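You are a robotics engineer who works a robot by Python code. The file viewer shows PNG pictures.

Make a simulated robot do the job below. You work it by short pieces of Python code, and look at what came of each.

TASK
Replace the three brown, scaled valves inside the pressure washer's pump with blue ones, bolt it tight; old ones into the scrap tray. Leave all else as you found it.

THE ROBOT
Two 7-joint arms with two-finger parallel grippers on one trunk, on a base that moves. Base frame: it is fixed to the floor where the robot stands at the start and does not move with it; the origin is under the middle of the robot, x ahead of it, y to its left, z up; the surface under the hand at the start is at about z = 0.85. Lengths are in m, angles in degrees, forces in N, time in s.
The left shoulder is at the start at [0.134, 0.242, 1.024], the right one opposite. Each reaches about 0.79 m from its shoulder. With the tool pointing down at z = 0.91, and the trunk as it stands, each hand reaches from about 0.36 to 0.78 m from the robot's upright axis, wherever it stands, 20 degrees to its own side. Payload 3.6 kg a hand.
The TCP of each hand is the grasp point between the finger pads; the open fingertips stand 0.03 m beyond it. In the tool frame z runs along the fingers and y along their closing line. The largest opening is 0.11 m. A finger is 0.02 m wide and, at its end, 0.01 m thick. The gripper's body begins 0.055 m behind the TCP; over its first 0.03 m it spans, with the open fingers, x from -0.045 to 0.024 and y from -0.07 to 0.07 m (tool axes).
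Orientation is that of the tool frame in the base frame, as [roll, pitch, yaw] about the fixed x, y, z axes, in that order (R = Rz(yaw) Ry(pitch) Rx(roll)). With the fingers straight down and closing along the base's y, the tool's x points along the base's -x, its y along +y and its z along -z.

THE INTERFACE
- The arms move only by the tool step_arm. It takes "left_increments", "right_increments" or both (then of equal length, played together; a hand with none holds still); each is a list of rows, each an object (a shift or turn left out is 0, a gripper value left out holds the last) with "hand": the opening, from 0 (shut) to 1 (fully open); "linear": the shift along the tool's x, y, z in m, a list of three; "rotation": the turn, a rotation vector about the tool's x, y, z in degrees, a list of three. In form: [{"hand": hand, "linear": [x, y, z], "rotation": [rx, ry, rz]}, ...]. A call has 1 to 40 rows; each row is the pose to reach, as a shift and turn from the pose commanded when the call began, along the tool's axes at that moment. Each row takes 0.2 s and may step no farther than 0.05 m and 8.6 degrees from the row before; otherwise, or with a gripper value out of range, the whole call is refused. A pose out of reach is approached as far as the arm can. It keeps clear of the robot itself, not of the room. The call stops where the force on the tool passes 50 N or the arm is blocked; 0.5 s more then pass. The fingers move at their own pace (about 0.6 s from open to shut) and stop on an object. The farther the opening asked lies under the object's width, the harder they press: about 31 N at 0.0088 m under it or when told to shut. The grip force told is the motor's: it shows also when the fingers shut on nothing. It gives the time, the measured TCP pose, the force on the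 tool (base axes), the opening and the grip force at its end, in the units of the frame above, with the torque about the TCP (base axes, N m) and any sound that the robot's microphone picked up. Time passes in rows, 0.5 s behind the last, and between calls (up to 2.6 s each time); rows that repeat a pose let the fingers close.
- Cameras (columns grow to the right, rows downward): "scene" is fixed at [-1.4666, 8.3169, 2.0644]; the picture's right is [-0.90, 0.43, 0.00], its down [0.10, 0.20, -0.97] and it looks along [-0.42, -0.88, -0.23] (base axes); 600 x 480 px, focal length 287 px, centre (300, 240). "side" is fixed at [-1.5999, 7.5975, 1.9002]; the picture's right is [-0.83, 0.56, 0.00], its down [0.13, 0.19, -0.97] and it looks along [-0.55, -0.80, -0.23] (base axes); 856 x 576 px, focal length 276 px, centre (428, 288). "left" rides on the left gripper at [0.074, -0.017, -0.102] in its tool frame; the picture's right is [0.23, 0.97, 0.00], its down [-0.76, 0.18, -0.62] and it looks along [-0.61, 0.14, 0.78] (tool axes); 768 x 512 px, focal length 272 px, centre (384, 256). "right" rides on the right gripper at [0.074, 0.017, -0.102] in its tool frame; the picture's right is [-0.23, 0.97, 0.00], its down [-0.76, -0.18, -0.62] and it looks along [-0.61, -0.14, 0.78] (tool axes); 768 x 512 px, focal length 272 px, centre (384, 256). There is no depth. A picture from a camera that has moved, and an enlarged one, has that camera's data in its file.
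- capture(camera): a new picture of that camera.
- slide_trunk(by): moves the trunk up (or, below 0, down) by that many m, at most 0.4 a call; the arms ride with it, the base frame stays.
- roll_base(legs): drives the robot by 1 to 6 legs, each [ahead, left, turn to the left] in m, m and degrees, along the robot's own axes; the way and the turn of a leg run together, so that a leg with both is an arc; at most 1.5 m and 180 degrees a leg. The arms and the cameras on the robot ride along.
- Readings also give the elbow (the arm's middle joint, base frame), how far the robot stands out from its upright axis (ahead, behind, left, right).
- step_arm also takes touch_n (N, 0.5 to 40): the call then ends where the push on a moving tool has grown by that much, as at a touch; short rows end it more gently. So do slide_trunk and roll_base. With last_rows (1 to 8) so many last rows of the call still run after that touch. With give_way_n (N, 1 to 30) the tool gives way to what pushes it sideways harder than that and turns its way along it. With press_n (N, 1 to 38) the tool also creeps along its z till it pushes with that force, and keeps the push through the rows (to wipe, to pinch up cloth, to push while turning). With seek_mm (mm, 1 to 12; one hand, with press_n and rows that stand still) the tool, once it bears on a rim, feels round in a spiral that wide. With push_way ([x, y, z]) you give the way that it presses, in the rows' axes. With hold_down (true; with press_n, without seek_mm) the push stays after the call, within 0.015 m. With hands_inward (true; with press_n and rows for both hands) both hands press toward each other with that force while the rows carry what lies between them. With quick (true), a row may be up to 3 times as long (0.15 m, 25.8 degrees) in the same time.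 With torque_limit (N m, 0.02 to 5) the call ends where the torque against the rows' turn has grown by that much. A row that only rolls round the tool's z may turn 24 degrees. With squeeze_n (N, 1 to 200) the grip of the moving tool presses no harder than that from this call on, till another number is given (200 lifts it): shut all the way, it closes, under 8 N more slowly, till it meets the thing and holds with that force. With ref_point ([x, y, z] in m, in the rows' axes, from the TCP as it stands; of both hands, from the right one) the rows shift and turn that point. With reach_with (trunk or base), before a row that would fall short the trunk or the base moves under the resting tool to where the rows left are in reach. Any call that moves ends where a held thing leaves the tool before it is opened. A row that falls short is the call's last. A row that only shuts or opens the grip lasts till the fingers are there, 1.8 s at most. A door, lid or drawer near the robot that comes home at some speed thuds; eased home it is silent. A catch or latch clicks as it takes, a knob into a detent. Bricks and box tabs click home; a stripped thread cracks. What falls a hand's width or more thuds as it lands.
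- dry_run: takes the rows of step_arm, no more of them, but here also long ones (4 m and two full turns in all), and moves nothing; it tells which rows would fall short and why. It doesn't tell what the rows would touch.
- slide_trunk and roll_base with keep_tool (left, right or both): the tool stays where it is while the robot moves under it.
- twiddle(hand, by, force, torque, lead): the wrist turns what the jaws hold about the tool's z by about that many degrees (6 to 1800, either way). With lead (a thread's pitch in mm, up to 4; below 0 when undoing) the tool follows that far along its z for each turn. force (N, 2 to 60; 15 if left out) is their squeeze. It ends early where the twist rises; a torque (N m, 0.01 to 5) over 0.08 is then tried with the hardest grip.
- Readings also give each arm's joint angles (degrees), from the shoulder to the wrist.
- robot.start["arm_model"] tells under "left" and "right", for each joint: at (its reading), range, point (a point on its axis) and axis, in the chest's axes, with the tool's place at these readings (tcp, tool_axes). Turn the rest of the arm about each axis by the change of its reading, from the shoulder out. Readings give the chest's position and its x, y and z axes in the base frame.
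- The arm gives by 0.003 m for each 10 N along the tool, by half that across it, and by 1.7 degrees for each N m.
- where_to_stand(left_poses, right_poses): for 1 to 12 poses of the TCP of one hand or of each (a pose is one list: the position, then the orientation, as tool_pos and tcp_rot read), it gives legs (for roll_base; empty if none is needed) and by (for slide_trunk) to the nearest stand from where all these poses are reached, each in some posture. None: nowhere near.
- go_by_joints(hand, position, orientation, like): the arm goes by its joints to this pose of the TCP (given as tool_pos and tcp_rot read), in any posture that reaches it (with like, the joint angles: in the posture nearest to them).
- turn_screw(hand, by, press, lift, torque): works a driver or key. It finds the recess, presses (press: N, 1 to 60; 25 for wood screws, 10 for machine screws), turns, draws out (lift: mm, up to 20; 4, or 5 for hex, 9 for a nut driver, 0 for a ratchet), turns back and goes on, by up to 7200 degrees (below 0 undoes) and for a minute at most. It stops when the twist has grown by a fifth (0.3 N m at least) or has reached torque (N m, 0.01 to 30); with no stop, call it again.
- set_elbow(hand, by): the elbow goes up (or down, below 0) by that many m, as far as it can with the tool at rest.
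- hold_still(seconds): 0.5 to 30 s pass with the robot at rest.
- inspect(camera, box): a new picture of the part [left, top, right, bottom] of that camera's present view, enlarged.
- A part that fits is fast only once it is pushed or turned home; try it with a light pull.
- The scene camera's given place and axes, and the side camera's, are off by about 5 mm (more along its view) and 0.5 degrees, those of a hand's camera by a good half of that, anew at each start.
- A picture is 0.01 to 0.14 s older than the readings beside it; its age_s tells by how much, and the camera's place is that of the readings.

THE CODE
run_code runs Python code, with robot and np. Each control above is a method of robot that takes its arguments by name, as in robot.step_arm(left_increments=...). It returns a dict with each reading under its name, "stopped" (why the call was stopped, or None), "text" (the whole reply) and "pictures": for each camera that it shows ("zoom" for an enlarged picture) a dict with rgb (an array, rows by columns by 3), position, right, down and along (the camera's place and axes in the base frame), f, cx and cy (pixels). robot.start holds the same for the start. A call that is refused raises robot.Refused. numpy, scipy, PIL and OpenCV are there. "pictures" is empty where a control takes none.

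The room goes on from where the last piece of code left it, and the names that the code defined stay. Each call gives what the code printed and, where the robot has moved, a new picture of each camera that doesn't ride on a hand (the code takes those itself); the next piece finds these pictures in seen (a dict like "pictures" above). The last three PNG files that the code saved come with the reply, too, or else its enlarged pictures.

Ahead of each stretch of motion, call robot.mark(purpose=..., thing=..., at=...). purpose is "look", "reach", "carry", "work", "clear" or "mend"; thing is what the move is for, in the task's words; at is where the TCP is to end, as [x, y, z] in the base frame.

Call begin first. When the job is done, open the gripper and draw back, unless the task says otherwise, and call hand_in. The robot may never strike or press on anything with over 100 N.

Request:
begin()

```text
The code runs in /workdir/runs/start0.
clock: 0.0
left_tool_pos: [0.2943, 0.1857, 1.2153]
left_tcp_rot: [-179.9, -0.1, -179.9]
left_contact_force: [-0.1, 1.4, -0.6]
left_wrist_torque: [0.02, -0.03, -0.03]
left_grip_width: 0.1101
left_grip_force: 0.1
left_joint angles: [169.6, 41.2, -81.6, 103.5, -100.3, 163.3, -170.0]
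left_elbow: [0.2522, 0.4279, 1.2492]
right_tool_pos: [0.4044, -0.0778, 1.1192]
right_tcp_rot: [179.9, -0.1, -179.9]
right_contact_force: [-0.1, -0.2, 0.6]
right_wrist_torque: [-0.03, -0.01, 0.02]
right_grip_width: 0.1101
right_grip_force: 0.1
right_joint angles: [152.0, 25.5, -85.8, 101.5, -92.2, 128.5, -143.5]
right_elbow: [0.3454, -0.3495, 1.2291]
trunk travel left (down, up): [-0.144, 0.619]
robot x, y, heading: [-0.0006, -0.0018, 0.1]
stands out: [0.462, 0.27, 0.493, 0.409]
chest position: [0.1157, -0.0003, 1.0298]
chest axes: [[0.947, 0.0, -0.3211], [0.0, 1.0, -0.0001], [0.3211, 0.0, 0.947]]
at 0 s; pictures: scene, side
```

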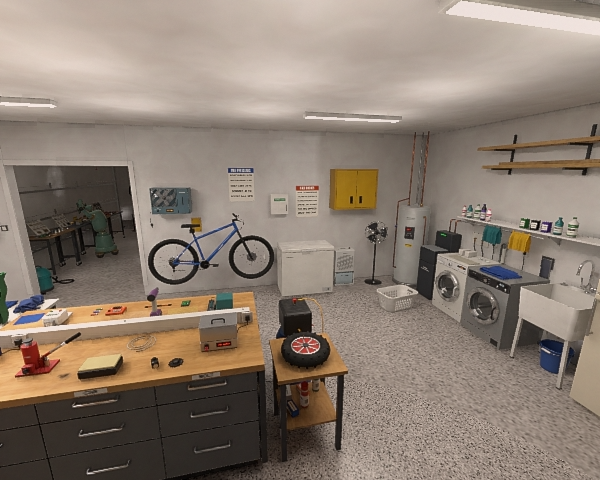

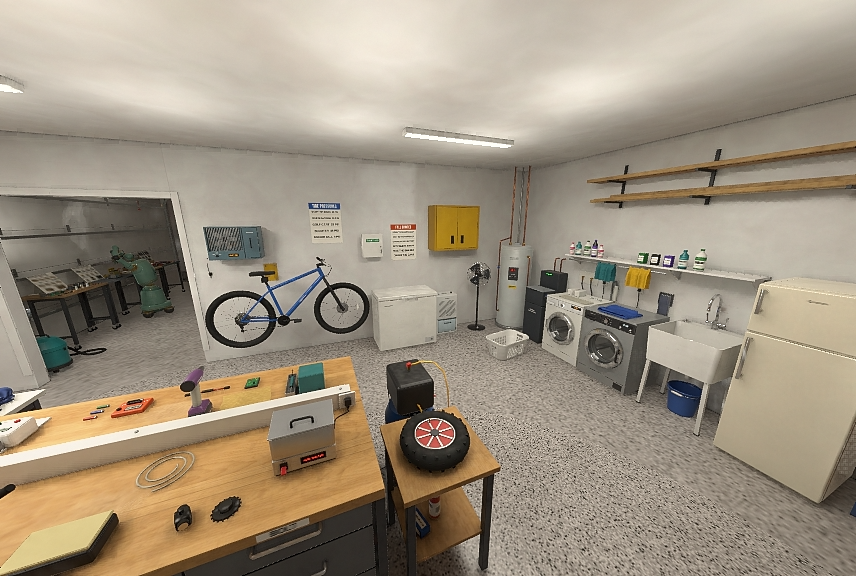

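```python
from PIL import Image
import numpy as np, json
def save(p,name):
    Image.fromarray(np.asarray(p['rgb']).astype(np.uint8)).save(name)
L=robot.capture(camera='left'); R=robot.capture(camera='right')
print(L['text'])
pl=L['pictures']['left']; pr=R['pictures']['right']
save(pl,'l.png'); save(pr,'r.png')
print({k:v for k,v in pl.items() if k!='rgb'})
print({k:v for k,v in pr.items() if k!='rgb'})
print(robot.start.keys())
print(robot.start['arm_model'])
z=robot.inspect(camera='side',box=[0,200,200,360])
save(z['pictures']['zoom'],'z.png')
```

```text
taken
{'position': array([0.2211, 0.1695, 1.3183]), 'right': array([-2.294e-01,  9.734e-01, -7.000e-04]), 'down': array([0.7624, 0.1801, 0.6216]), 'along': array([ 0.6051,  0.1421, -0.7833]), 'f': 271.9, 'cx': 384.0, 'cy': 256.0, 'age_s': 0.03}
{'position': array([ 0.3304, -0.0594,  1.223 ]), 'right': array([ 2.257e-01,  9.742e-01, -6.000e-04]), 'down': array([ 0.7633, -0.1765,  0.6215]), 'along': array([ 0.6053, -0.1408, -0.7834]), 'f': 271.9, 'cx': 384.0, 'cy': 256.0, 'age_s': 0.043}
dict_keys(['stopped', 'text', 'clock', 'left_tool_pos', 'left_tcp_rot', 'left_contact_force', 'left_wrist_torque', 'left_grip_width', 'left_grip_force', 'left_joint angles', 'left_elbow', 'right_tool_pos', 'right_tcp_rot', 'right_contact_force', 'right_wrist_torque', 'right_grip_width', 'right_grip_force', 'right_joint angles', 'right_elbow', 'trunk travel left (down, up)', 'robot x, y, heading', 'stands out', 'chest position', 'chest axes', 'pictures', 'arm_model'])
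{'left': {'at': [169.6, 41.25, -81.58, 103.51, -100.3, 163.33, -169.96], 'range': [[-66.0, 170.0], [-23.0, 147.0], [-147.0, 147.0], [2.0, 144.0], [-164.0, 164.0], [-164.0, 164.0], [-172.0, 172.0]], 'point': [[0.0193, 0.1736, 0.0001], [0.0193, 0.2417, 0.0001], [0.032, 0.3034, 0.0694], [0.0607, 0.4257, 0.2504], [0.0591, 0.3584, 0.3198], [0.0478, 0.1866, 0.4131], [0.0655, 0.1865, 0.361]], 'axis': [[0.0, -1.0, 0.0], [-0.9837, 0.0, 0.18], [-0.1353, -0.6593, -0.7396], [0.9904, -0.11, -0.0831], [0.0575, 0.8773, -0.4766], [-0.0179, 0.8539, 0.5201], [-0.3202, 0.002, 0.9474]], 'slides': [False, False, False, False, False, False, False], 'tcp': [0.1087, 0.1863, 0.2331], 'tool_axes': [[-0.9474, -0.0016, -0.3202], [-0.0009, 1.0, -0.0024], [0.3202, -0.002, -0.9474]]}, 'right': {'at': [151.98, 25.54, -85.83, 101.53, -92.23, 128.54, -143.52], 'range': [[-66.0, 170.0], [-23.0, 147.0], [-147.0, 147.0], [2.0, 144.0], [-164.0, 164.0], [-164.0, 164.0], [-172.0, 172.0]], 'point': [[0.0193, -0.1737, 0.0001], [0.0193, -0.2418, 0.0001], [0.0589, -0.2821, 0.0747], [0.1554, -0.35, 0.2608], [0.173, -0.2679, 0.3086], [0.1828, -0.0784, 0.3569], [0.2004, -0.0784, 0.3048]], 'axis': [[0.0, -1.0, 0.0], [0.883, 0.0, -0.4693], [0.4235, -0.4311, 0.7967], [-0.8954, -0.0656, 0.4404], [0.0502, 0.9679, 0.2463], [-0.3275, 0.6963, -0.6387], [0.3205, 0.0002, -0.9473]], 'slides': [False, False, False, False, False, False, False], 'tcp': [0.2437, -0.0783, 0.1769], 'tool_axes': [[-0.9473, -0.0001, -0.3205], [-0.0001, 1.0, 0.0001], [0.3205, 0.0002, -0.9473]]}}
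at 0 s; pictures: l.png, r.png, z.png
```

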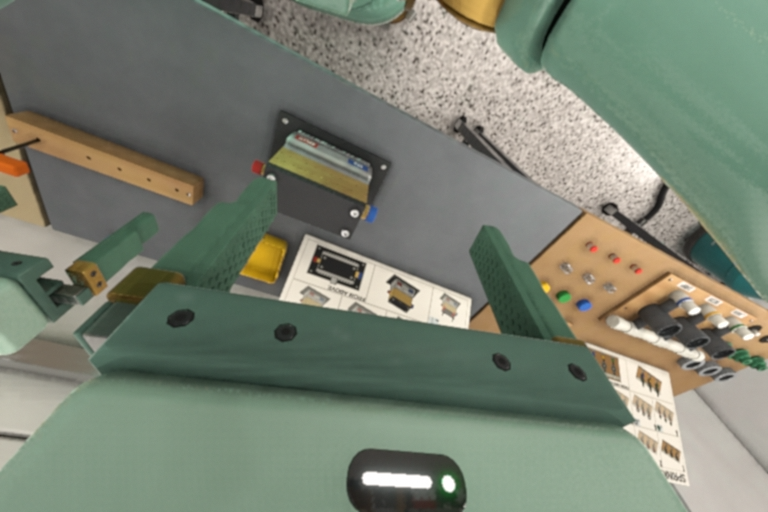

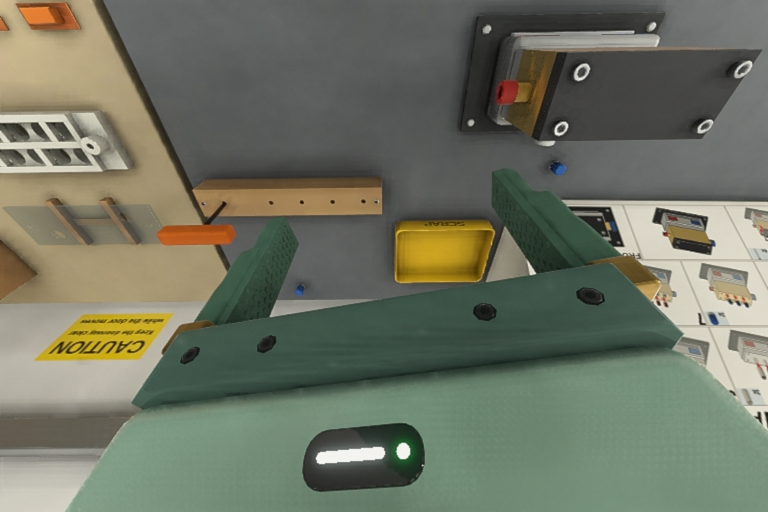

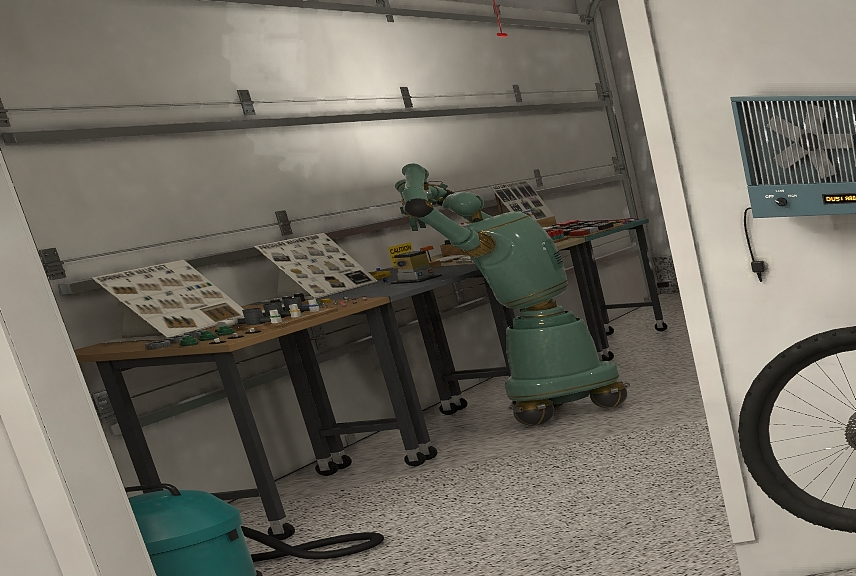

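```python
def zoom(cam,box,name,rot=True):
    z=robot.inspect(camera=cam,box=box)
    p=z['pictures']['zoom']
    im=Image.fromarray(np.asarray(p['rgb']).astype(np.uint8))
    if rot: im=im.rotate(180)
    im.save(name)
    return p
z1=zoom('right',[440,0,768,220],'z1.png')
z2=zoom('right',[540,180,768,400],'z2.png')
z3=zoom('left',[260,200,500,360],'z3.png')
for z in (z1,z2,z3): print({k:v for k,v in z.items() if k!='rgb'}, z['rgb'].shape)
```

```text
{'position': array([ 0.3304, -0.0594,  1.223 ]), 'right': array([ 2.257e-01,  9.742e-01, -6.000e-04]), 'down': array([ 0.7633, -0.1765,  0.6215]), 'along': array([ 0.6053, -0.1408, -0.7834]), 'f': 632.7, 'cx': -125.7, 'cy': 595.8, 'age_s': 0.043} (512, 768, 3)
{'position': array([ 0.3304, -0.0594,  1.223 ]), 'right': array([ 2.257e-01,  9.742e-01, -6.000e-04]), 'down': array([ 0.7633, -0.1765,  0.6215]), 'along': array([ 0.6053, -0.1408, -0.7834]), 'f': 632.7, 'cx': -125.7, 'cy': 176.9, 'age_s': 0.043} (512, 768, 3)
{'position': array([0.2211, 0.1695, 1.3183]), 'right': array([-2.294e-01,  9.734e-01, -7.000e-04]), 'down': array([0.7624, 0.1801, 0.6216]), 'along': array([ 0.6051,  0.1421, -0.7833]), 'f': 870.0, 'cx': 396.8, 'cy': 179.2, 'age_s': 0.03} (512, 768, 3)
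at 0 s; pictures: z1.png, z2.png, z3.png
```

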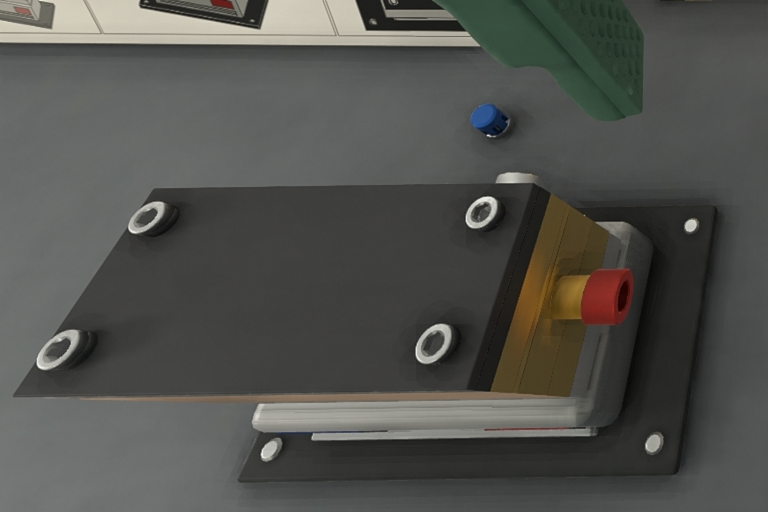

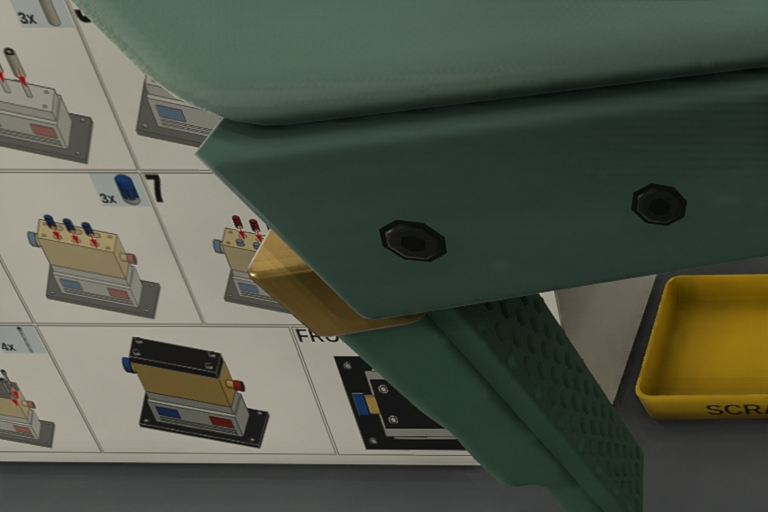

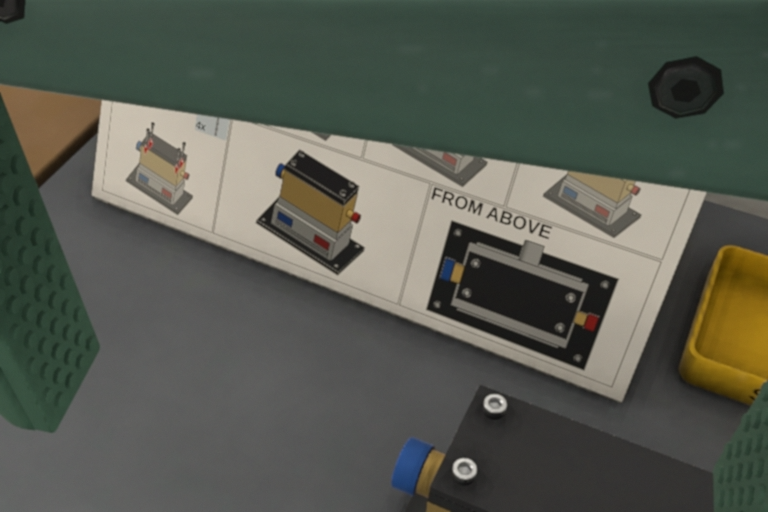

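```python
z4=zoom('right',[140,150,400,323],'z1.png')
z5=zoom('side',[70,262,116,293],'z2.png',rot=False)
z6=zoom('right',[640,190,768,400],'z3.png')
```

```text
at 0 s; pictures: z1.png, z2.png, z3.png
```

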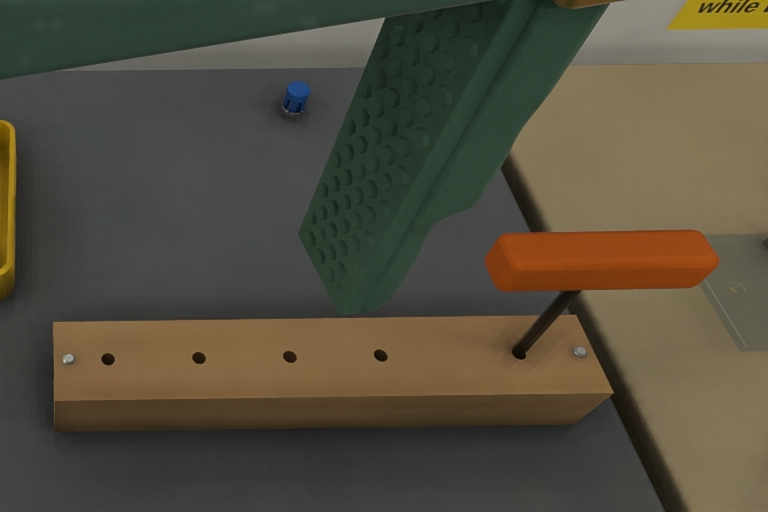

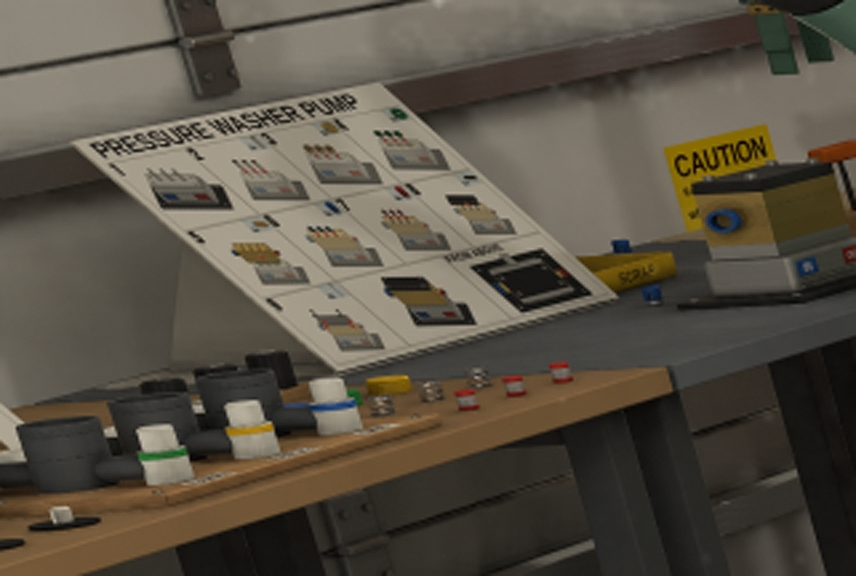

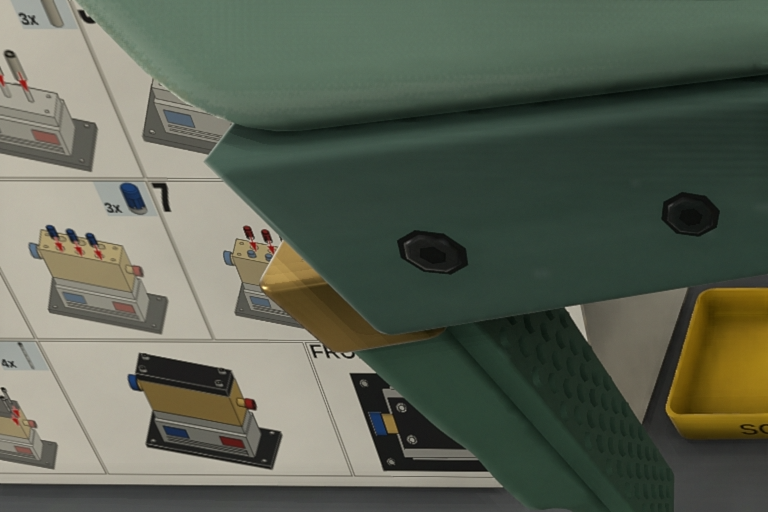

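```python
from scipy.spatial.transform import Rotation as Rot
def ray(p,u,v,rot=False):
    H,W=p['rgb'].shape[:2]
    if rot: u,v=W-u,H-v
    d=np.array(p['along'])+np.array(p['right'])*(u-p['cx'])/p['f']+np.array(p['down'])*(v-p['cy'])/p['f']
    return np.array(p['position']),d/np.linalg.norm(d)
def onz(p,u,v,z,rot=False):
    o,d=ray(p,u,v,rot); return o+d*(z-o[2])/d[2]
def tri(rays):
    A=np.zeros((3,3));b=np.zeros(3)
    for o,d in rays:
        M=np.eye(3)-np.outer(d,d);A+=M;b+=M@o
    x=np.linalg.solve(A,b)
    return x,[float(np.linalg.norm(np.cross(x-o,d))) for o,d in rays]
def proj(p,X,rot=False):
    d=np.array(X)-np.array(p['position'])
    z=d@p['along']; u=p['cx']+p['f']*(d@p['right'])/z; v=p['cy']+p['f']*(d@p['down'])/z
    H,W=p['rgb'].shape[:2]
    return (W-u,H-v) if rot else (u,v)
np.set_printoptions(precision=4,suppress=True,linewidth=150)
za=zoom('left',[240,95,400,255],'z1.png')
zb=zoom('right',[530,30,768,190],'z2.png')
zc=zoom('scene',[62,212,112,252],'z3.png',rot=False)
print(za['rgb'].shape,zb['rgb'].shape)
for a,b in [((582,72),(271,178)),((742,69),(354,213)),((705,126),(346,233)),((487,29),(285,121)),((652,26),(384,166))]:
    print(tri([ray(pr,*a),ray(pl,*b)]))
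```

```text
(512, 768, 3) (512, 768, 3)
(array([0.3776, 0.0665, 1.0036]), [0.0011255655289077082, 0.001125565528907914])
(array([0.401 , 0.1713, 1.0032]), [0.002094204639112807, 0.002094204639112771])
(array([0.436 , 0.1657, 1.0017]), [0.00172293462874617, 0.0017229346287460025])
(array([0.3471, 0.0441, 0.8674]), [0.0022262107206327472, 0.002226210720632764])
(array([0.3817, 0.2069, 0.864 ]), [0.0014400391677294449, 0.0014400391677294986])
at 0 s; pictures: z1.png, z2.png, z3.png
```

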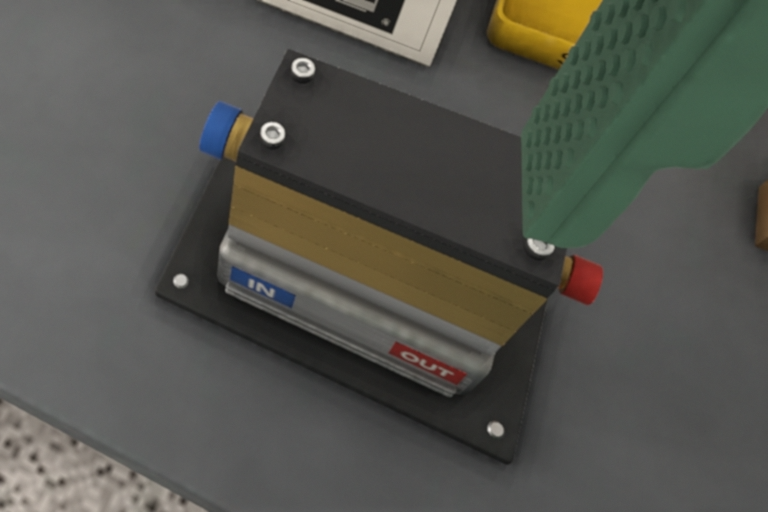

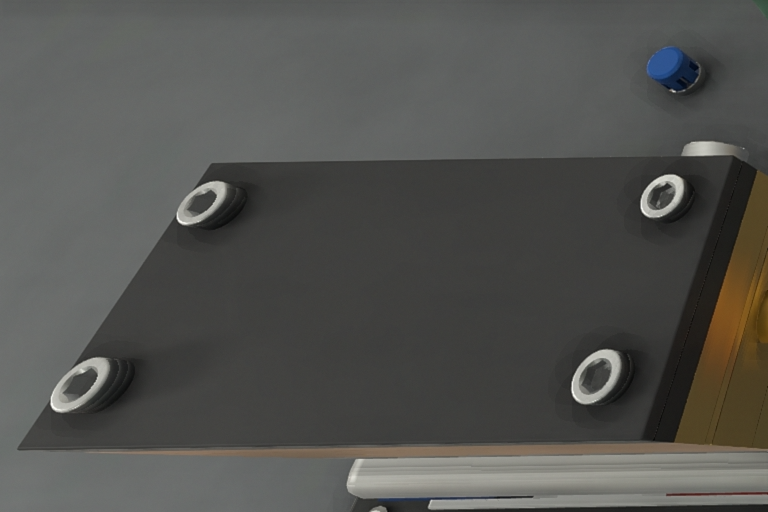

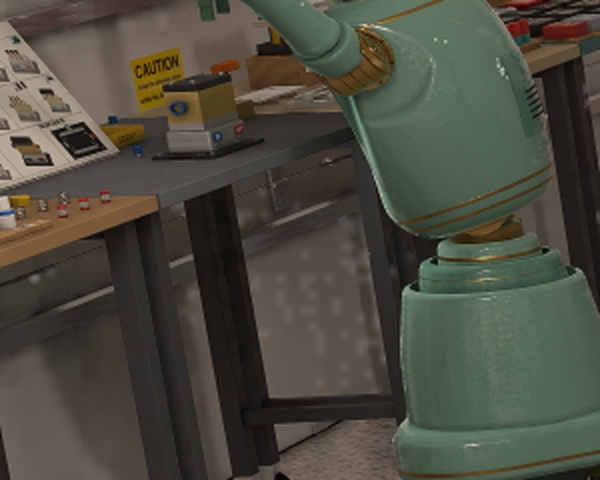

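```python
zd=zoom('left',[0,90,220,230],'z1.png')
ze=zoom('right',[140,165,290,265],'z2.png')
zf=zoom('side',[92,268,138,299],'z3.png',rot=False)
for n,(u,v) in dict(v1=(556,170),v2=(302,291),tray1=(397,222),tray2=(495,222),tray3=(486,282),tray4=(395,282)).items():
    print(n,onz(pr,u,v,0.855))
```

```text
v1 [0.5206 0.14   0.855 ]
v2 [ 0.663  -0.2987  0.855 ]
tray1 [ 0.5529 -0.0902  0.855 ]
tray2 [0.5876 0.0598 0.855 ]
tray3 [0.7181 0.0462 0.855 ]
tray4 [ 0.6798 -0.1195  0.855 ]
at 0 s; pictures: z1.png, z2.png, z3.png
```

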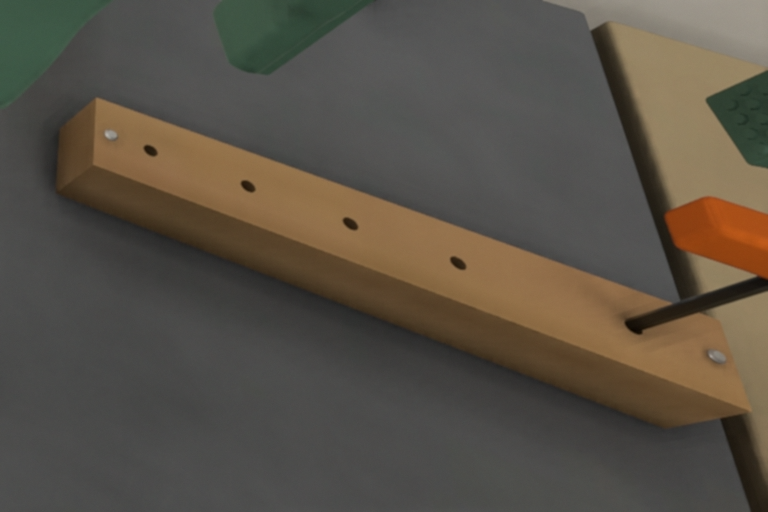

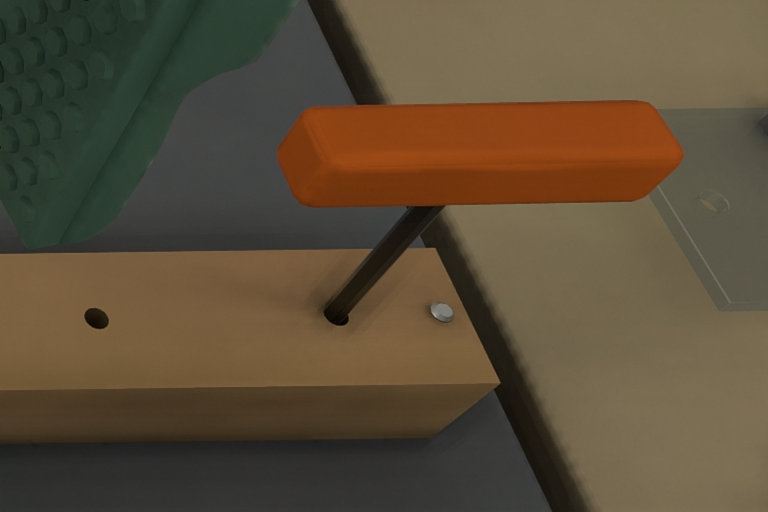

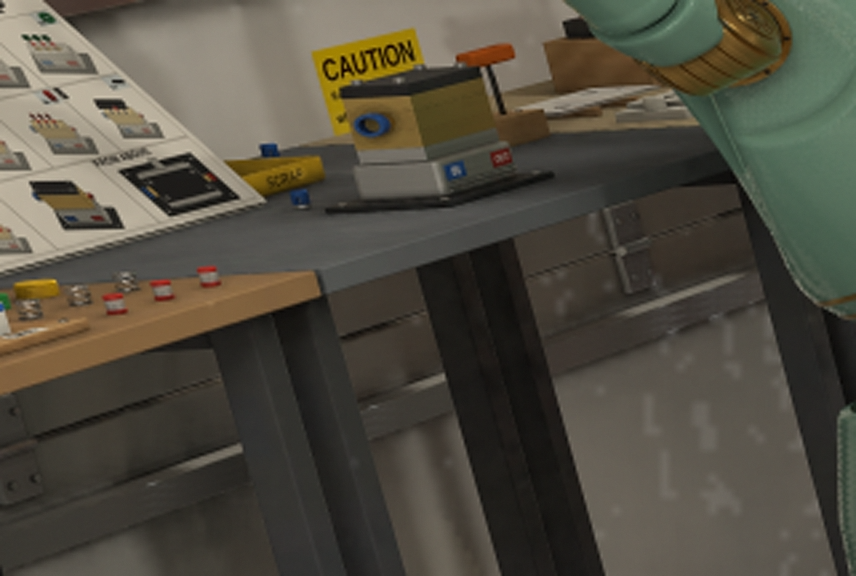

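```python
holesL=[(110,134),(150,150),(248,186),(350,223),(458,263),(634,326),(716,356)]
holesR=[(68,358),(108,359),(199,358),(290,356),(381,355),(519,353),(580,351)]
rack=[]
for a,b in zip(holesL,holesR):
    x,e=tri([ray(zd,*a,rot=True),ray(z4,*b,rot=True)]); rack.append(x); print(x,e)
for a,b in [((303,68),(203,202)),((272,132),(80,385)),((540,243),(597,377))]:
    print('bolt',tri([ray(za,*a,rot=True),ray(zb,*b,rot=True)]))
print(onz(zb,663,198,1.002,rot=True))
print('v1 side',proj(zf,[0.5206,0.14,0.86]),'v2',proj(zf,[0.663,-0.2987,0.86]), proj(zf,[0.401,0.1713,1.003]))
# top-down orthomosaics
import cv2
def ortho(p,z,x0=0.2,x1=1.0,y0=-0.6,y1=0.7,s=800):
    xs=np.arange(x1,x0,-1/s); ys=np.arange(y1,y0,-1/s)
    X,Y=np.meshgrid(xs,ys,indexing='ij')
    D=np.stack([X,Y,np.full_like(X,z)],-1)-np.array(p['position'])
    zz=D@p['along']; u=p['cx']+p['f']*(D@p['right'])/zz-0.5; v=p['cy']+p['f']*(D@p['down'])/zz-0.5
    u[zz<=0]=-10
    return cv2.remap(np.asarray(p['rgb']).astype(np.uint8),u.astype(np.float32),v.astype(np.float32),cv2.INTER_CUBIC)
Image.fromarray(ortho(pl,0.853)).save('o1.png');Image.fromarray(ortho(pr,0.853)).save('o2.png')
```

```text
[ 0.4955 -0.1067  0.8926] [0.0017976880518934233, 0.001797688051893507]
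[ 0.4915 -0.1244  0.8916] [0.0018996006593977243, 0.0018996006593976836]
[ 0.4822 -0.1647  0.8922] [0.0018230125099274537, 0.0018230125099274687]
[ 0.474  -0.2056  0.8916] [0.0017852954634635613, 0.0017852954634635149]
[ 0.4649 -0.2461  0.8917] [0.0017227307362722008, 0.0017227307362722329]
[ 0.4508 -0.3059  0.8941] [0.0018614983480983018, 0.0018614983480983215]
[ 0.4456 -0.3344  0.893 ] [0.0017426643444961188, 0.0017426643444960737]
bolt (array([0.4364, 0.1649, 1.0027]), [0.0019983702822131554, 0.001998370282213089])
bolt (array([0.4018, 0.1727, 1.0028]), [0.002244904822781933, 0.002244904822781911])
bolt (array([0.3783, 0.0666, 1.0035]), [0.0017800976408369272, 0.0017800976408368964])
[0.4111 0.0588 1.002 ]
v1 side (np.float64(272.2410573191746), np.float64(222.54340230882457)) v2 (np.float64(237.06079984062126), np.float64(174.82755291630735)) (np.float64(379.97930021767206), np.float64(93.7121882235001))
at 0 s; pictures: o1.png, o2.png
```

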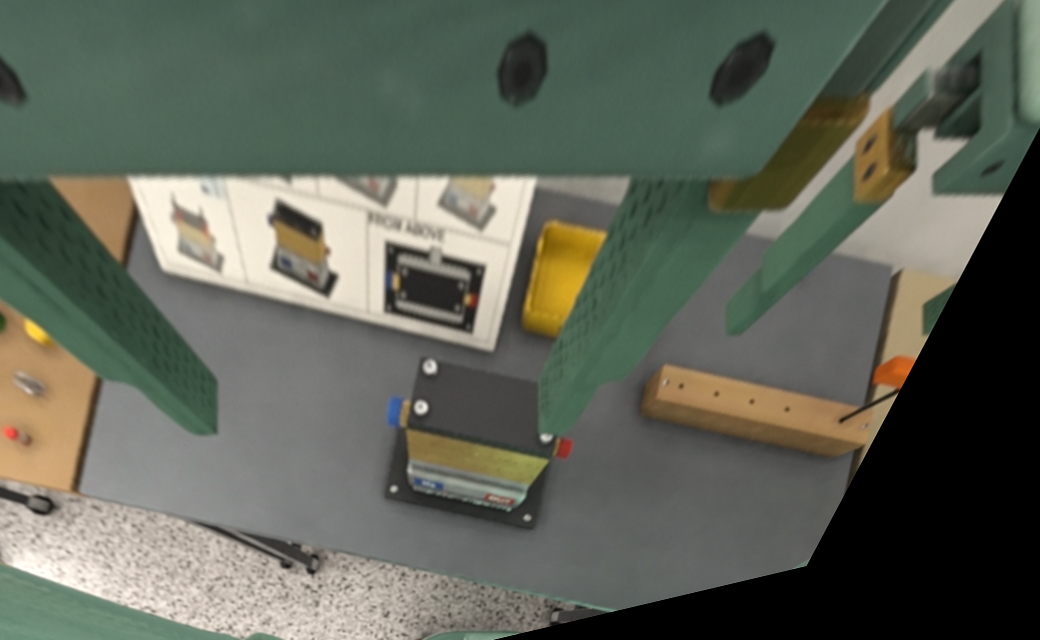

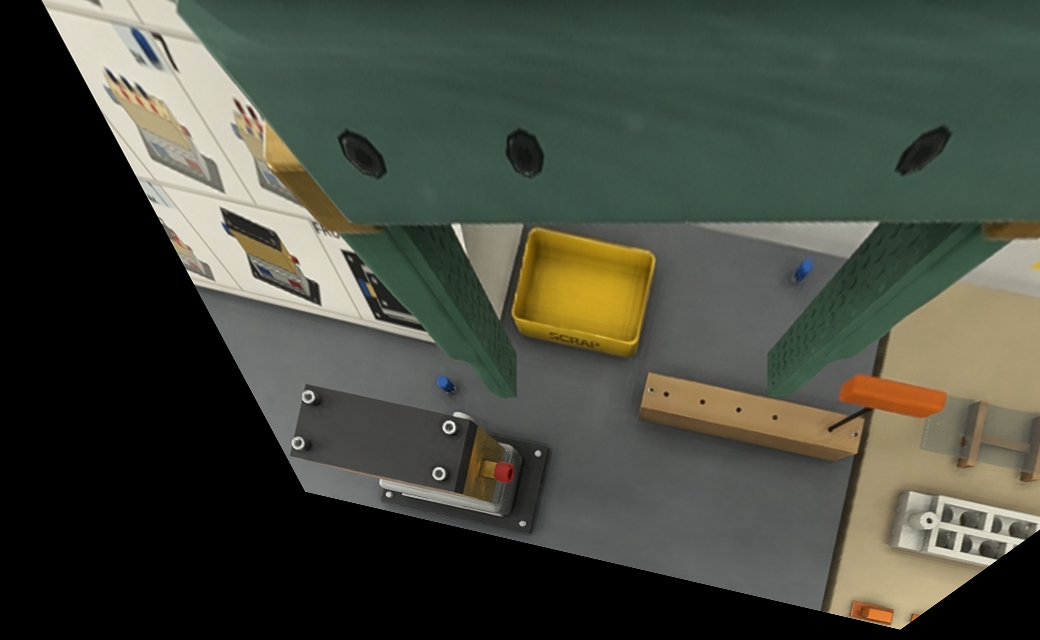

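```python
fr1=zoom('right',[470,150,590,230],'z1.png',rot=False)
fr2=zoom('right',[220,200,340,280],'z2.png',rot=False)
st=robot.start
def Rm(rpy): return Rot.from_euler('xyz',rpy,degrees=True).as_matrix()
for h,p in (('left',pl),('right',pr)):
    Rt=Rm(st[h+'_tcp_rot']); t=np.array(st[h+'_tool_pos'])
    print(h,Rt.T@(p['position']-t),Rt.T@p['right'],Rt.T@p['down'],Rt.T@p['along'])
Rt=Rm(st['right_tcp_rot']); t=np.array(st['right_tool_pos'])
for sx in (-1,1):
    for sy in (-1,1):
        X=t+Rt@np.array([0.01*sx,0.055*sy,0.03])
        print(sx,sy,proj(fr1 if sy>0 else fr2,X))
print(R.keys())
print(R)
```

```text
left [ 0.0734 -0.0163 -0.1028] [ 0.2277  0.9738 -0.0006] [-0.7616  0.1777 -0.6232] [-0.6067  0.1424  0.782 ]
right [ 0.0741  0.0187 -0.1036] [-0.2274  0.9738  0.0019] [-0.7619 -0.1767 -0.6231] [-0.6064 -0.1432  0.7821]
-1 -1 (np.float64(500.80347628240895), np.float64(294.1430681713308))
-1 1 (np.float64(82.98033849017884), np.float64(382.4082958351921))
1 -1 (np.float64(406.18095683911565), np.float64(116.88370841653773))
1 1 (np.float64(81.30435582896428), np.float64(164.61119519885813))
dict_keys(['stopped', 'text', 'taken', 'pictures'])
{'stopped': None, 'text': 'taken', 'taken': '', 'pictures': {'right': {'position': array([ 0.3304, -0.0594,  1.223 ]), 'right': array([ 0.2257,  0.9742, -0.0006]), 'down': array([ 0.7633, -0.1765,  0.6215]), 'along': array([ 0.6053, -0.1408, -0.7834]), 'f': 271.9, 'cx': 384.0, 'cy': 256.0, 'age_s': 0.043, 'rgb': array([[[208, 188, 146],
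        [207, 189, 146],
        [208, 190, 146],
        ...,
        [125, 127, 125],
        [126, 128, 126],
        [126, 128, 126]],

       [[209, 189, 147],
        [207, 189, 146],
        [208, 189, 146],
        ...,
        [125, 127, 126],
        [125, 127, 125],
        [125, 127, 125]],

       [[209, 190, 147],
        [208, 190, 147],
        [208, 188, 146],
        ...,
        [124, 126, 125],
        [126, 129, 127],
        [126, 128, 126]],

       ...,

       [[205, 202, 190],
        [205, 203, 190],
        [207, 204, 192],
        ...,
        [120, 146, 125],
        [118, 144, 123],
        [118, 144, 124]],

       [[205, 203, 190],
        [206, 203, 191],
        [207, 205, 192],
        ...,
        [119, 145, 125],
        [120, 146, 126],
        [118, 144, 124]],

       [[205, 204, 191],
        [207, 205, 193],
        [208, 206, 193],
        ...,
        [119, 146, 126],
        [119, 146, 126],
        [120, 148, 127]]], shape=(512, 768, 3), dtype=uint8)}}}
at 0 s; pictures: z1.png, z2.png
```

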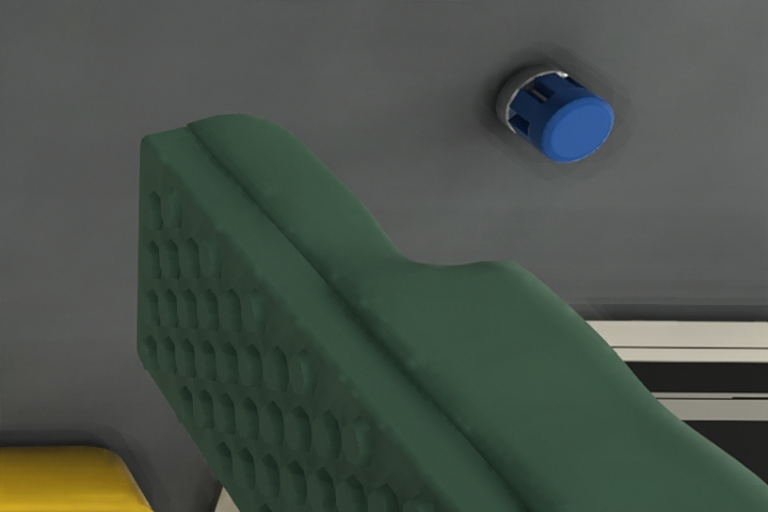

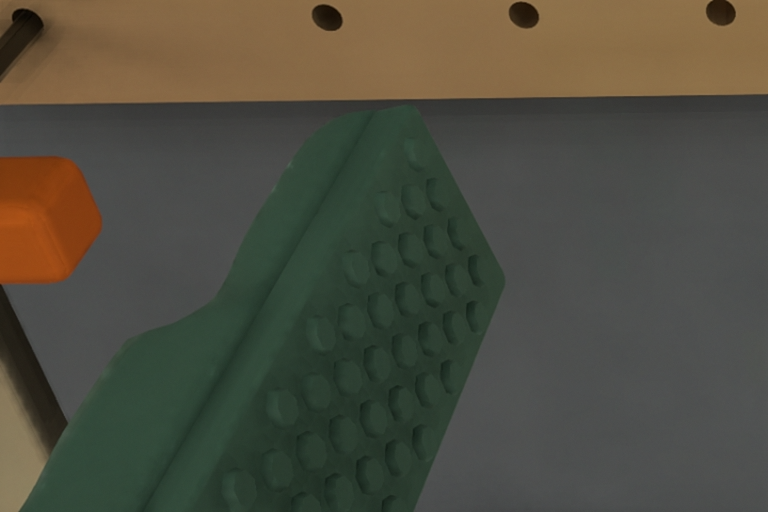

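```python
for z in (0.95,0.96,0.97,0.98,0.99):
    print(z,onz(ze,481,154,z,rot=True),'top corners',onz(ze,303,106,z+0.009,True),onz(ze,648,100,z+0.009,True),onz(ze,684,152,z+0.009,True),onz(ze,328,162,z+0.009,True))
print(tri([ray(ze,303,106,True),ray(zd,712,196,True)]))
print(tri([ray(ze,279,155,True),ray(zd,665,213,True)]))
print(tri([ray(ze,303,208,True),ray(zd,673,247,True)]))
cur={h:(np.array(st[h+'_tool_pos']),Rm(st[h+'_tcp_rot'])) for h in ('left','right')}
def down(yaw):  # fingers straight down; yaw = turn about base z from the start orientation
    return Rot.from_euler('z',yaw,degrees=True).as_matrix()@np.diag([-1.,1,-1])
def rpy(Rr): return Rot.from_matrix(Rr).as_euler('xyz',degrees=True).tolist()
def row(h,p,Rr,hand=None,base=None):
    p0,R0=base or cur[h]
    r={'linear':(R0.T@(np.array(p)-p0)).tolist(),'rotation':Rot.from_matrix(R0.T@Rr).as_rotvec(degrees=True).tolist()}
    if hand is not None: r['hand']=float(hand)
    return r
B=-12.6
for yaw in (B-90,B+90,B):
    seq=[((0.45,-0.305,1.08),yaw),((0.45,-0.305,0.97),yaw),((0.45,-0.305,1.16),yaw),((0.411,0.059,1.14),yaw),((0.378,0.066,1.12),yaw),((0.402,0.172,1.12),yaw),((0.436,0.165,1.12),yaw)]
    rr=[row('right',p,down(y)) for p,y in seq]
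    print(yaw,robot.dry_run(right_increments=rr,left_increments=[row('left',(0.40,0.40,1.15),down(0))]*len(rr))['text'])
```

```text
0.95 [ 0.4585 -0.3224  0.95  ] top corners [ 0.4756 -0.2818  0.959 ] [ 0.4589 -0.3618  0.959 ] [ 0.4443 -0.3593  0.959 ] [ 0.4602 -0.2784  0.959 ]
0.96 [ 0.4538 -0.3127  0.96  ] top corners [ 0.4701 -0.2733  0.969 ] [ 0.454  -0.3503  0.969 ] [ 0.44   -0.3479  0.969 ] [ 0.4553 -0.2701  0.969 ]
0.97 [ 0.4491 -0.3031  0.97  ] top corners [ 0.4646 -0.2649  0.979 ] [ 0.4491 -0.3389  0.979 ] [ 0.4357 -0.3365  0.979 ] [ 0.4504 -0.2618  0.979 ]
0.98 [ 0.4445 -0.2935  0.98  ] top corners [ 0.4591 -0.2565  0.989 ] [ 0.4443 -0.3274  0.989 ] [ 0.4314 -0.3252  0.989 ] [ 0.4455 -0.2535  0.989 ]
0.99 [ 0.4398 -0.2838  0.99  ] top corners [ 0.4536 -0.2481  0.999 ] [ 0.4394 -0.316   0.999 ] [ 0.4271 -0.3138  0.999 ] [ 0.4406 -0.2452  0.999 ]
(array([ 0.4673, -0.2675,  0.9757]), [0.0009394352558009889, 0.0009394352558010238])
(array([ 0.4674, -0.2696,  0.9571]), [0.0020324163152421063, 0.002032416315241892])
(array([ 0.4549, -0.2693,  0.9537]), [0.0020581860003613503, 0.0020581860003613603])
-102.6 left hand would fall short: row 1, 2, 3, 4, 5, 6, 7 (row 1: joint 1, 6, 7 at its end (1 is at the shoulder); short by 0.237 m and 0.0 degrees; another posture of the arm reaches the last pose; with reach_with the robot looks for a place from which the rows are in reach)
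77.4 left hand would fall short: row 1, 2, 3, 4, 5, 6, 7 (row 1: joint 1, 6, 7 at its end (1 is at the shoulder); short by 0.238 m and 0.0 degrees; another posture of the arm reaches the last pose; with reach_with the robot looks for a place from which the rows are in reach)
right hand would fall short: row 1, 2, 3, 4, 5, 6, 7 (row 1: joint 7 at its end (1 is at the shoulder); short by 0.169 m and 57.0 degrees; the last pose is in reach with the trunk moved by 0.15 m; with reach_with the robot looks for a place from which the rows are in reach)
-12.6 left hand would fall short: row 1, 2, 3, 4, 5, 6, 7 (row 1: joint 1, 6, 7 at its end (1 is at the shoulder); short by 0.235 m and 0.0 degrees; another posture of the arm reaches the last pose; with reach_with the robot looks for a place from which the rows are in reach)
right hand would fall short: row 3, 4, 7 (row 3: joint 1, 7 at its end (1 is at the shoulder); short by 0.058 m and 0.0 degrees; the last pose is in reach with the trunk moved by 0.15 m; with reach_with the robot looks for a place from which the rows are in reach)
at 0 s; pictures: scene, side
```

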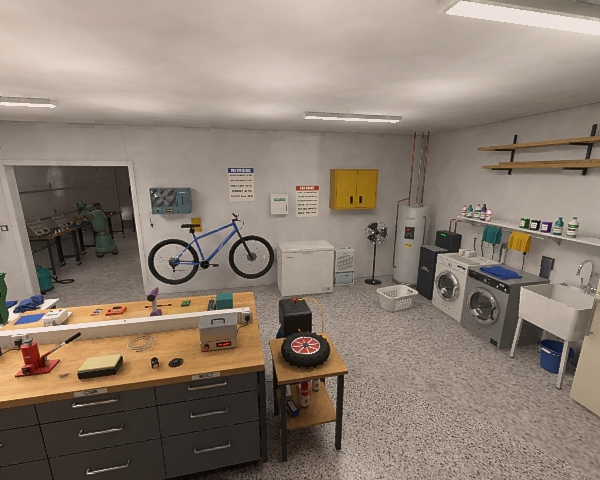

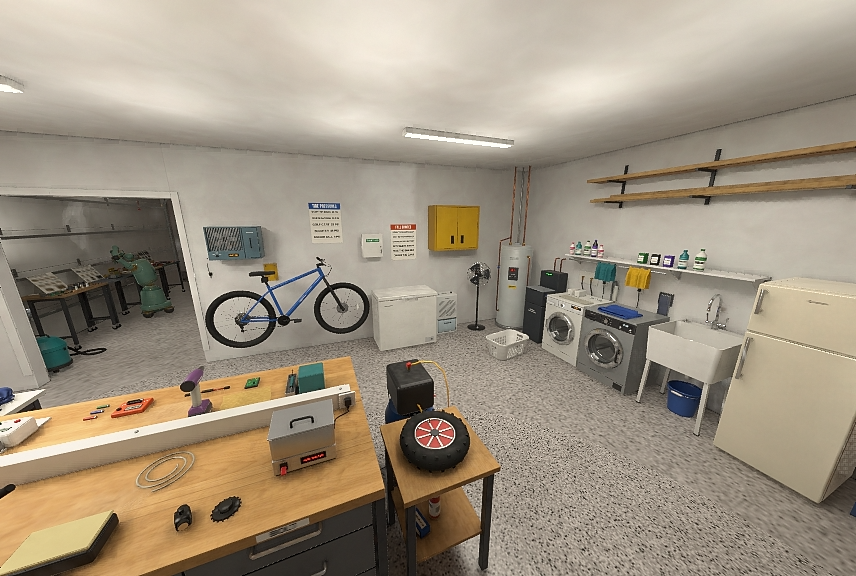

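```python
from scipy.optimize import least_squares
AM=st['arm_model']
def fk(h,q,full=False):
    m=AM[h]; Rr=np.eye(3); t=np.zeros(3); pts=[]
    for i in range(7):
        a=np.array(m['axis'][i]);a=a/np.linalg.norm(a); p=np.array(m['point'][i])
        Ri=Rot.from_rotvec(a*np.radians(q[i]-m['at'][i])).as_matrix()
        pts.append(Rr@p+t)
        t=Rr@(p-Ri@p)+t; Rr=Rr@Ri
    P=Rr@np.array(m['tcp'])+t; A=Rr@np.array(m['tool_axes']).T
    return (P,A,pts) if full else (P,A)
ch=(np.array(st['chest position']),np.array(st['chest axes']).T)
for h in ('left','right'):
    P,A=fk(h,AM[h]['at']); print(ch[0]+ch[1]@P, rpy(ch[1]@A))
def ik(h,p,Rr,ch,q0,w=0.02):
    rg=np.array(AM[h]['range']); mid=rg.mean(1); half=(rg[:,1]-rg[:,0])/2
    pc=ch[1].T@(np.array(p)-ch[0]); Rc=ch[1].T@Rr
    def f(q):
        P,A=fk(h,q)
        return np.r_[(P-pc)*100,Rot.from_matrix(A@Rc.T).as_rotvec()*20,w*((q-mid)/half)**3]
    s=least_squares(f,np.clip(q0,rg[:,0]+.1,rg[:,1]-.1),bounds=(rg[:,0],rg[:,1]),max_nfev=60)
    return s.x,np.linalg.norm(s.fun[:6])
def chest(dz,pitch,x):
    return (np.array([x,0,1.0298+dz]),Rot.from_euler('y',pitch,degrees=True).as_matrix())
for dz,pit,x in ((0,18.7,0.116),(0.2,12,0.08),(0.3,8,0.06),(0.4,5,0.04)):
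    c=chest(dz,pit,x); print('dz',dz)
    for h,p,y in (('right',(0.45,-0.305,0.97),B-90),('right',(0.40,0.172,1.12),B-90),('right',(0.40,0.172,1.03),B),('right',(0.663,-0.3,0.885),B),('right',(0.52,0.14,0.885),B-90),('left',(0.406,0.115,1.02),B+90),('left',(0.40,0.40,1.1),B+90),('left',(0.40,0.40,1.1),B)):
        q,e=ik(h,p,down(y),c,AM[h]['at']); print(h,p,round(y),np.round(q),round(e,3))
bolts0=[(0.411,0.059),(0.378,0.066),(0.402,0.172),(0.436,0.165)]
print(robot.where_to_stand(right_poses=[[0.45,-0.305,0.97]+rpy(down(B-90)),[0.402,0.172,1.13]+rpy(down(B-90)),[0.402,0.172,1.13]+rpy(down(B)),[0.663,-0.3,0.885]+rpy(down(B))],left_poses=[[0.406,0.115,1.02]+rpy(down(B+90))]))
```

```text
[0.2935 0.186  1.2156] [-179.88305295088213, -0.05628941765323201, -179.9077285733838]
[ 0.4033 -0.0786  1.1191] [179.99350048742468, -0.03807442449943788, -179.9953416423113]
dz 0
right (0.45, -0.305, 0.97) -103 [ 133.   67.  -91.  120. -118.  130.  -69.] 0.0
right (0.4, 0.172, 1.12) -103 [153. -23. -86.  50. -97. 132. -46.] 0.0
right (0.4, 0.172, 1.03) -13 [ 142.  -19.  -87.   68.  -96.  115. -117.] 0.0
right (0.663, -0.3, 0.885) -13 [ 129.   35. -118.   66.  -99.   99. -172.] 0.0
right (0.52, 0.14, 0.885) -103 [ 121.  -15.  -97.   62. -108.  105.  -35.] 0.0
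left (0.406, 0.115, 1.02) 77 [ 131.   34.  -76.  120. -107.  129.  -58.] 0.001
left (0.4, 0.4, 1.1) 77 [ 170.   73. -111.  107. -134.  164. -137.] 1.617
left (0.4, 0.4, 1.1) -13 [ 170.   73. -109.  122. -109.  133. -172.] 10.703
dz 0.2
right (0.45, -0.305, 0.97) -103 [ 102.   65. -103.  117. -124.   94.  -53.] 0.0
right (0.4, 0.172, 1.12) -103 [ 121.  -18.  -94.   72. -102.  104.  -21.] 0.0
right (0.4, 0.172, 1.03) -13 [ 109.  -19.  -98.   75. -110.   98. -105.] 0.0
right (0.663, -0.3, 0.885) -13 [  97.   23. -121.   43.  -90.   76. -172.] 0.585
right (0.52, 0.14, 0.885) -103 [  83.  -23.  -93.   36. -132.   94.  -45.] 0.001
left (0.406, 0.115, 1.02) 77 [ 109.   35. -101.  124. -118.   97.  -44.] 0.0
left (0.4, 0.4, 1.1) 77 [ 107.   84.  -82.  121. -127.  125. -109.] 0.0
left (0.4, 0.4, 1.1) -13 [ 163.   74. -147.  127. -115.  103. -172.] 4.478
dz 0.3
right (0.45, -0.305, 0.97) -103 [  85.   58. -104.  105. -127.   80.  -49.] 0.0
right (0.4, 0.172, 1.12) -103 [ 103.  -19.  -99.   70. -112.   98.  -19.] 0.0
right (0.4, 0.172, 1.03) -13 [  90.  -20. -103.   66. -121.   93. -108.] 0.0
right (0.663, -0.3, 0.885) -13 [  79.   16. -116.   26.  -90.   64. -172.] 3.253
right (0.52, 0.14, 0.885) -103 [  67.  -23.  -90.   27. -137.   77.  -45.] 2.98
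left (0.406, 0.115, 1.02) 77 [  95.   32. -109.  116. -127.   86.  -42.] 0.0
left (0.4, 0.4, 1.1) 77 [  86.   82.  -84.  118. -127.  103.  -99.] 0.0
left (0.4, 0.4, 1.1) -13 [ 140.   74. -147.  121. -117.   85. -172.] 1.964
dz 0.4
right (0.45, -0.305, 0.97) -103 [  73.   47. -109.   86. -123.   64.  -48.] 0.0
right (0.4, 0.172, 1.12) -103 [  85.  -21. -102.   60. -122.   93.  -23.] 0.0
right (0.4, 0.172, 1.03) -13 [  64.  -23.  -90.   48. -149.   95. -123.] 0.214
right (0.663, -0.3, 0.885) -13 [  65.   11. -110.   15.  -90.   49. -172.] 7.993
right (0.52, 0.14, 0.885) -103 [  55.  -23.  -90.   19. -136.   58.  -43.] 7.49
left (0.406, 0.115, 1.02) 77 [  79.   28. -112.  101. -132.   77.  -44.] 0.0
left (0.4, 0.4, 1.1) 77 [  74.   75.  -92.  108. -127.   85.  -91.] 0.0
left (0.4, 0.4, 1.1) -13 [ 116.   67. -144.  108. -110.   64. -172.] 0.0
{'stopped': None, 'text': 'legs: [[0.0, 0.0, 30.0]]\nby: 0.1', 'legs': [[0.0, 0.0, 30.0]], 'by': 0.1, 'pictures': {}}
at 0 s; pictures: scene, side
```

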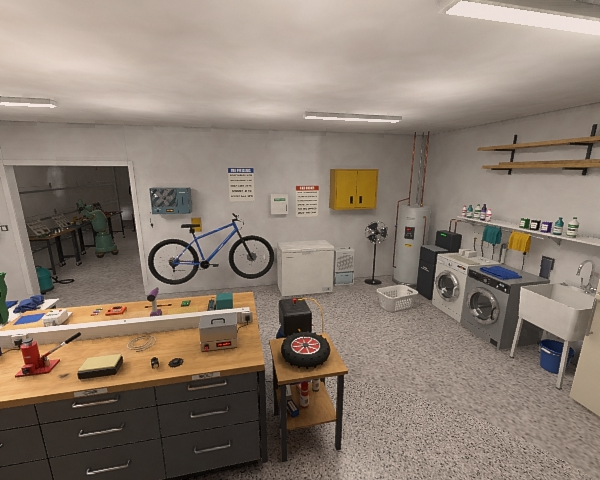

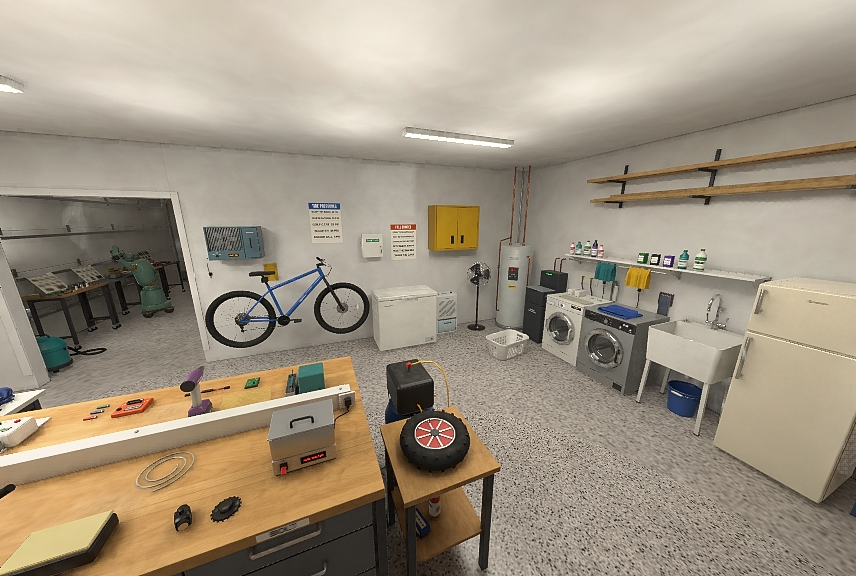

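```python
LOG=[]; PICS={}
last=dict(st)
def upd(r,show=True):
    global last,ch
    LOG.append({k:v for k,v in r.items() if k!='pictures'})
    if 'left_tool_pos' in r:
        last=r
        ch=(np.array(r['chest position']),np.array(r['chest axes']).T)
    if show: print(r['text'])
    return r
def meas(h): return np.array(last[h+'_tool_pos']),Rm(last[h+'_tcp_rot'])
def snap(cam,name,file=None,rot=True):
    p=robot.capture(camera=cam)['pictures'][cam]
    p['cam']=cam
    if cam in('left','right'): p['tool']=meas(cam); p['open']=last[cam+'_grip_width']; p['q']=last[cam+'_joint angles']; p['ch']=ch
    PICS[name]=p
    if file:
        im=Image.fromarray(np.asarray(p['rgb']).astype(np.uint8))
        (im.rotate(180) if rot else im).save(file)
    return p
for nm,p,h in (('L0',pl,'left'),('R0',pr,'right')):
    p['cam']=h;p['tool']=meas(h);p['open']=0.1101;p['q']=last[h+'_joint angles'];p['ch']=ch;PICS[nm]=p
robot.mark(purpose='reach',thing='hex key (trunk up to working height)',at=[0.404,-0.078,1.119])
r=upd(robot.slide_trunk(by=0.15,keep_tool='right'))
p=snap('left','L1','z1.png')
for h in('left','right'):
    p=snap(h,h[0].upper()+'1'); t,Rt=p['tool']; P,A=fk(h,p['q'])
    print(h,Rt.T@(p['position']-t),ch[0]+ch[1]@P-t)
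```

```text
clock: 2.8
left_tool_pos: [0.2722, 0.1863, 1.3711]
left_tcp_rot: [-179.7, 2.2, -179.9]
left_contact_force: [0.3, -0.2, -1.1]
left_wrist_torque: [-0.04, 0.04, 0.02]
left_grip_width: 0.1101
left_grip_force: 0.1
left_joint angles: [169.7, 39.5, -99.3, 99.3, -91.5, 149.9, -172.7]
left_elbow: [0.1647, 0.4145, 1.4212]
right_tool_pos: [0.405, -0.0777, 1.1185]
right_tcp_rot: [179.9, -0.2, -179.9]
right_contact_force: [-0.4, 0.1, 0.0]
right_wrist_torque: [0.0, -0.01, -0.01]
right_grip_width: 0.1101
right_grip_force: 0.0
right_joint angles: [125.1, 27.4, -95.0, 110.5, -100.0, 107.8, -132.7]
right_elbow: [0.3319, -0.3593, 1.3021]
trunk travel left (down, up): [-0.294, 0.469]
robot x, y, heading: [-0.0006, -0.0018, 0.1]
stands out: [0.464, 0.27, 0.487, 0.419]
chest position: [0.0559, 0.0001, 1.1787]
chest axes: [[0.988, 0.0, -0.1546], [0.0, 1.0, 0.0], [0.1546, 0.0, 0.988]]
the left hand was carried 0.022 m aside
left [ 0.0737 -0.0182 -0.1037] [-0.0011 -0.0005  0.001 ]
right [ 0.0748  0.018  -0.1027] [-0.0016 -0.0002 -0.0006]
at 3 s; pictures: scene, side, z1.png
```

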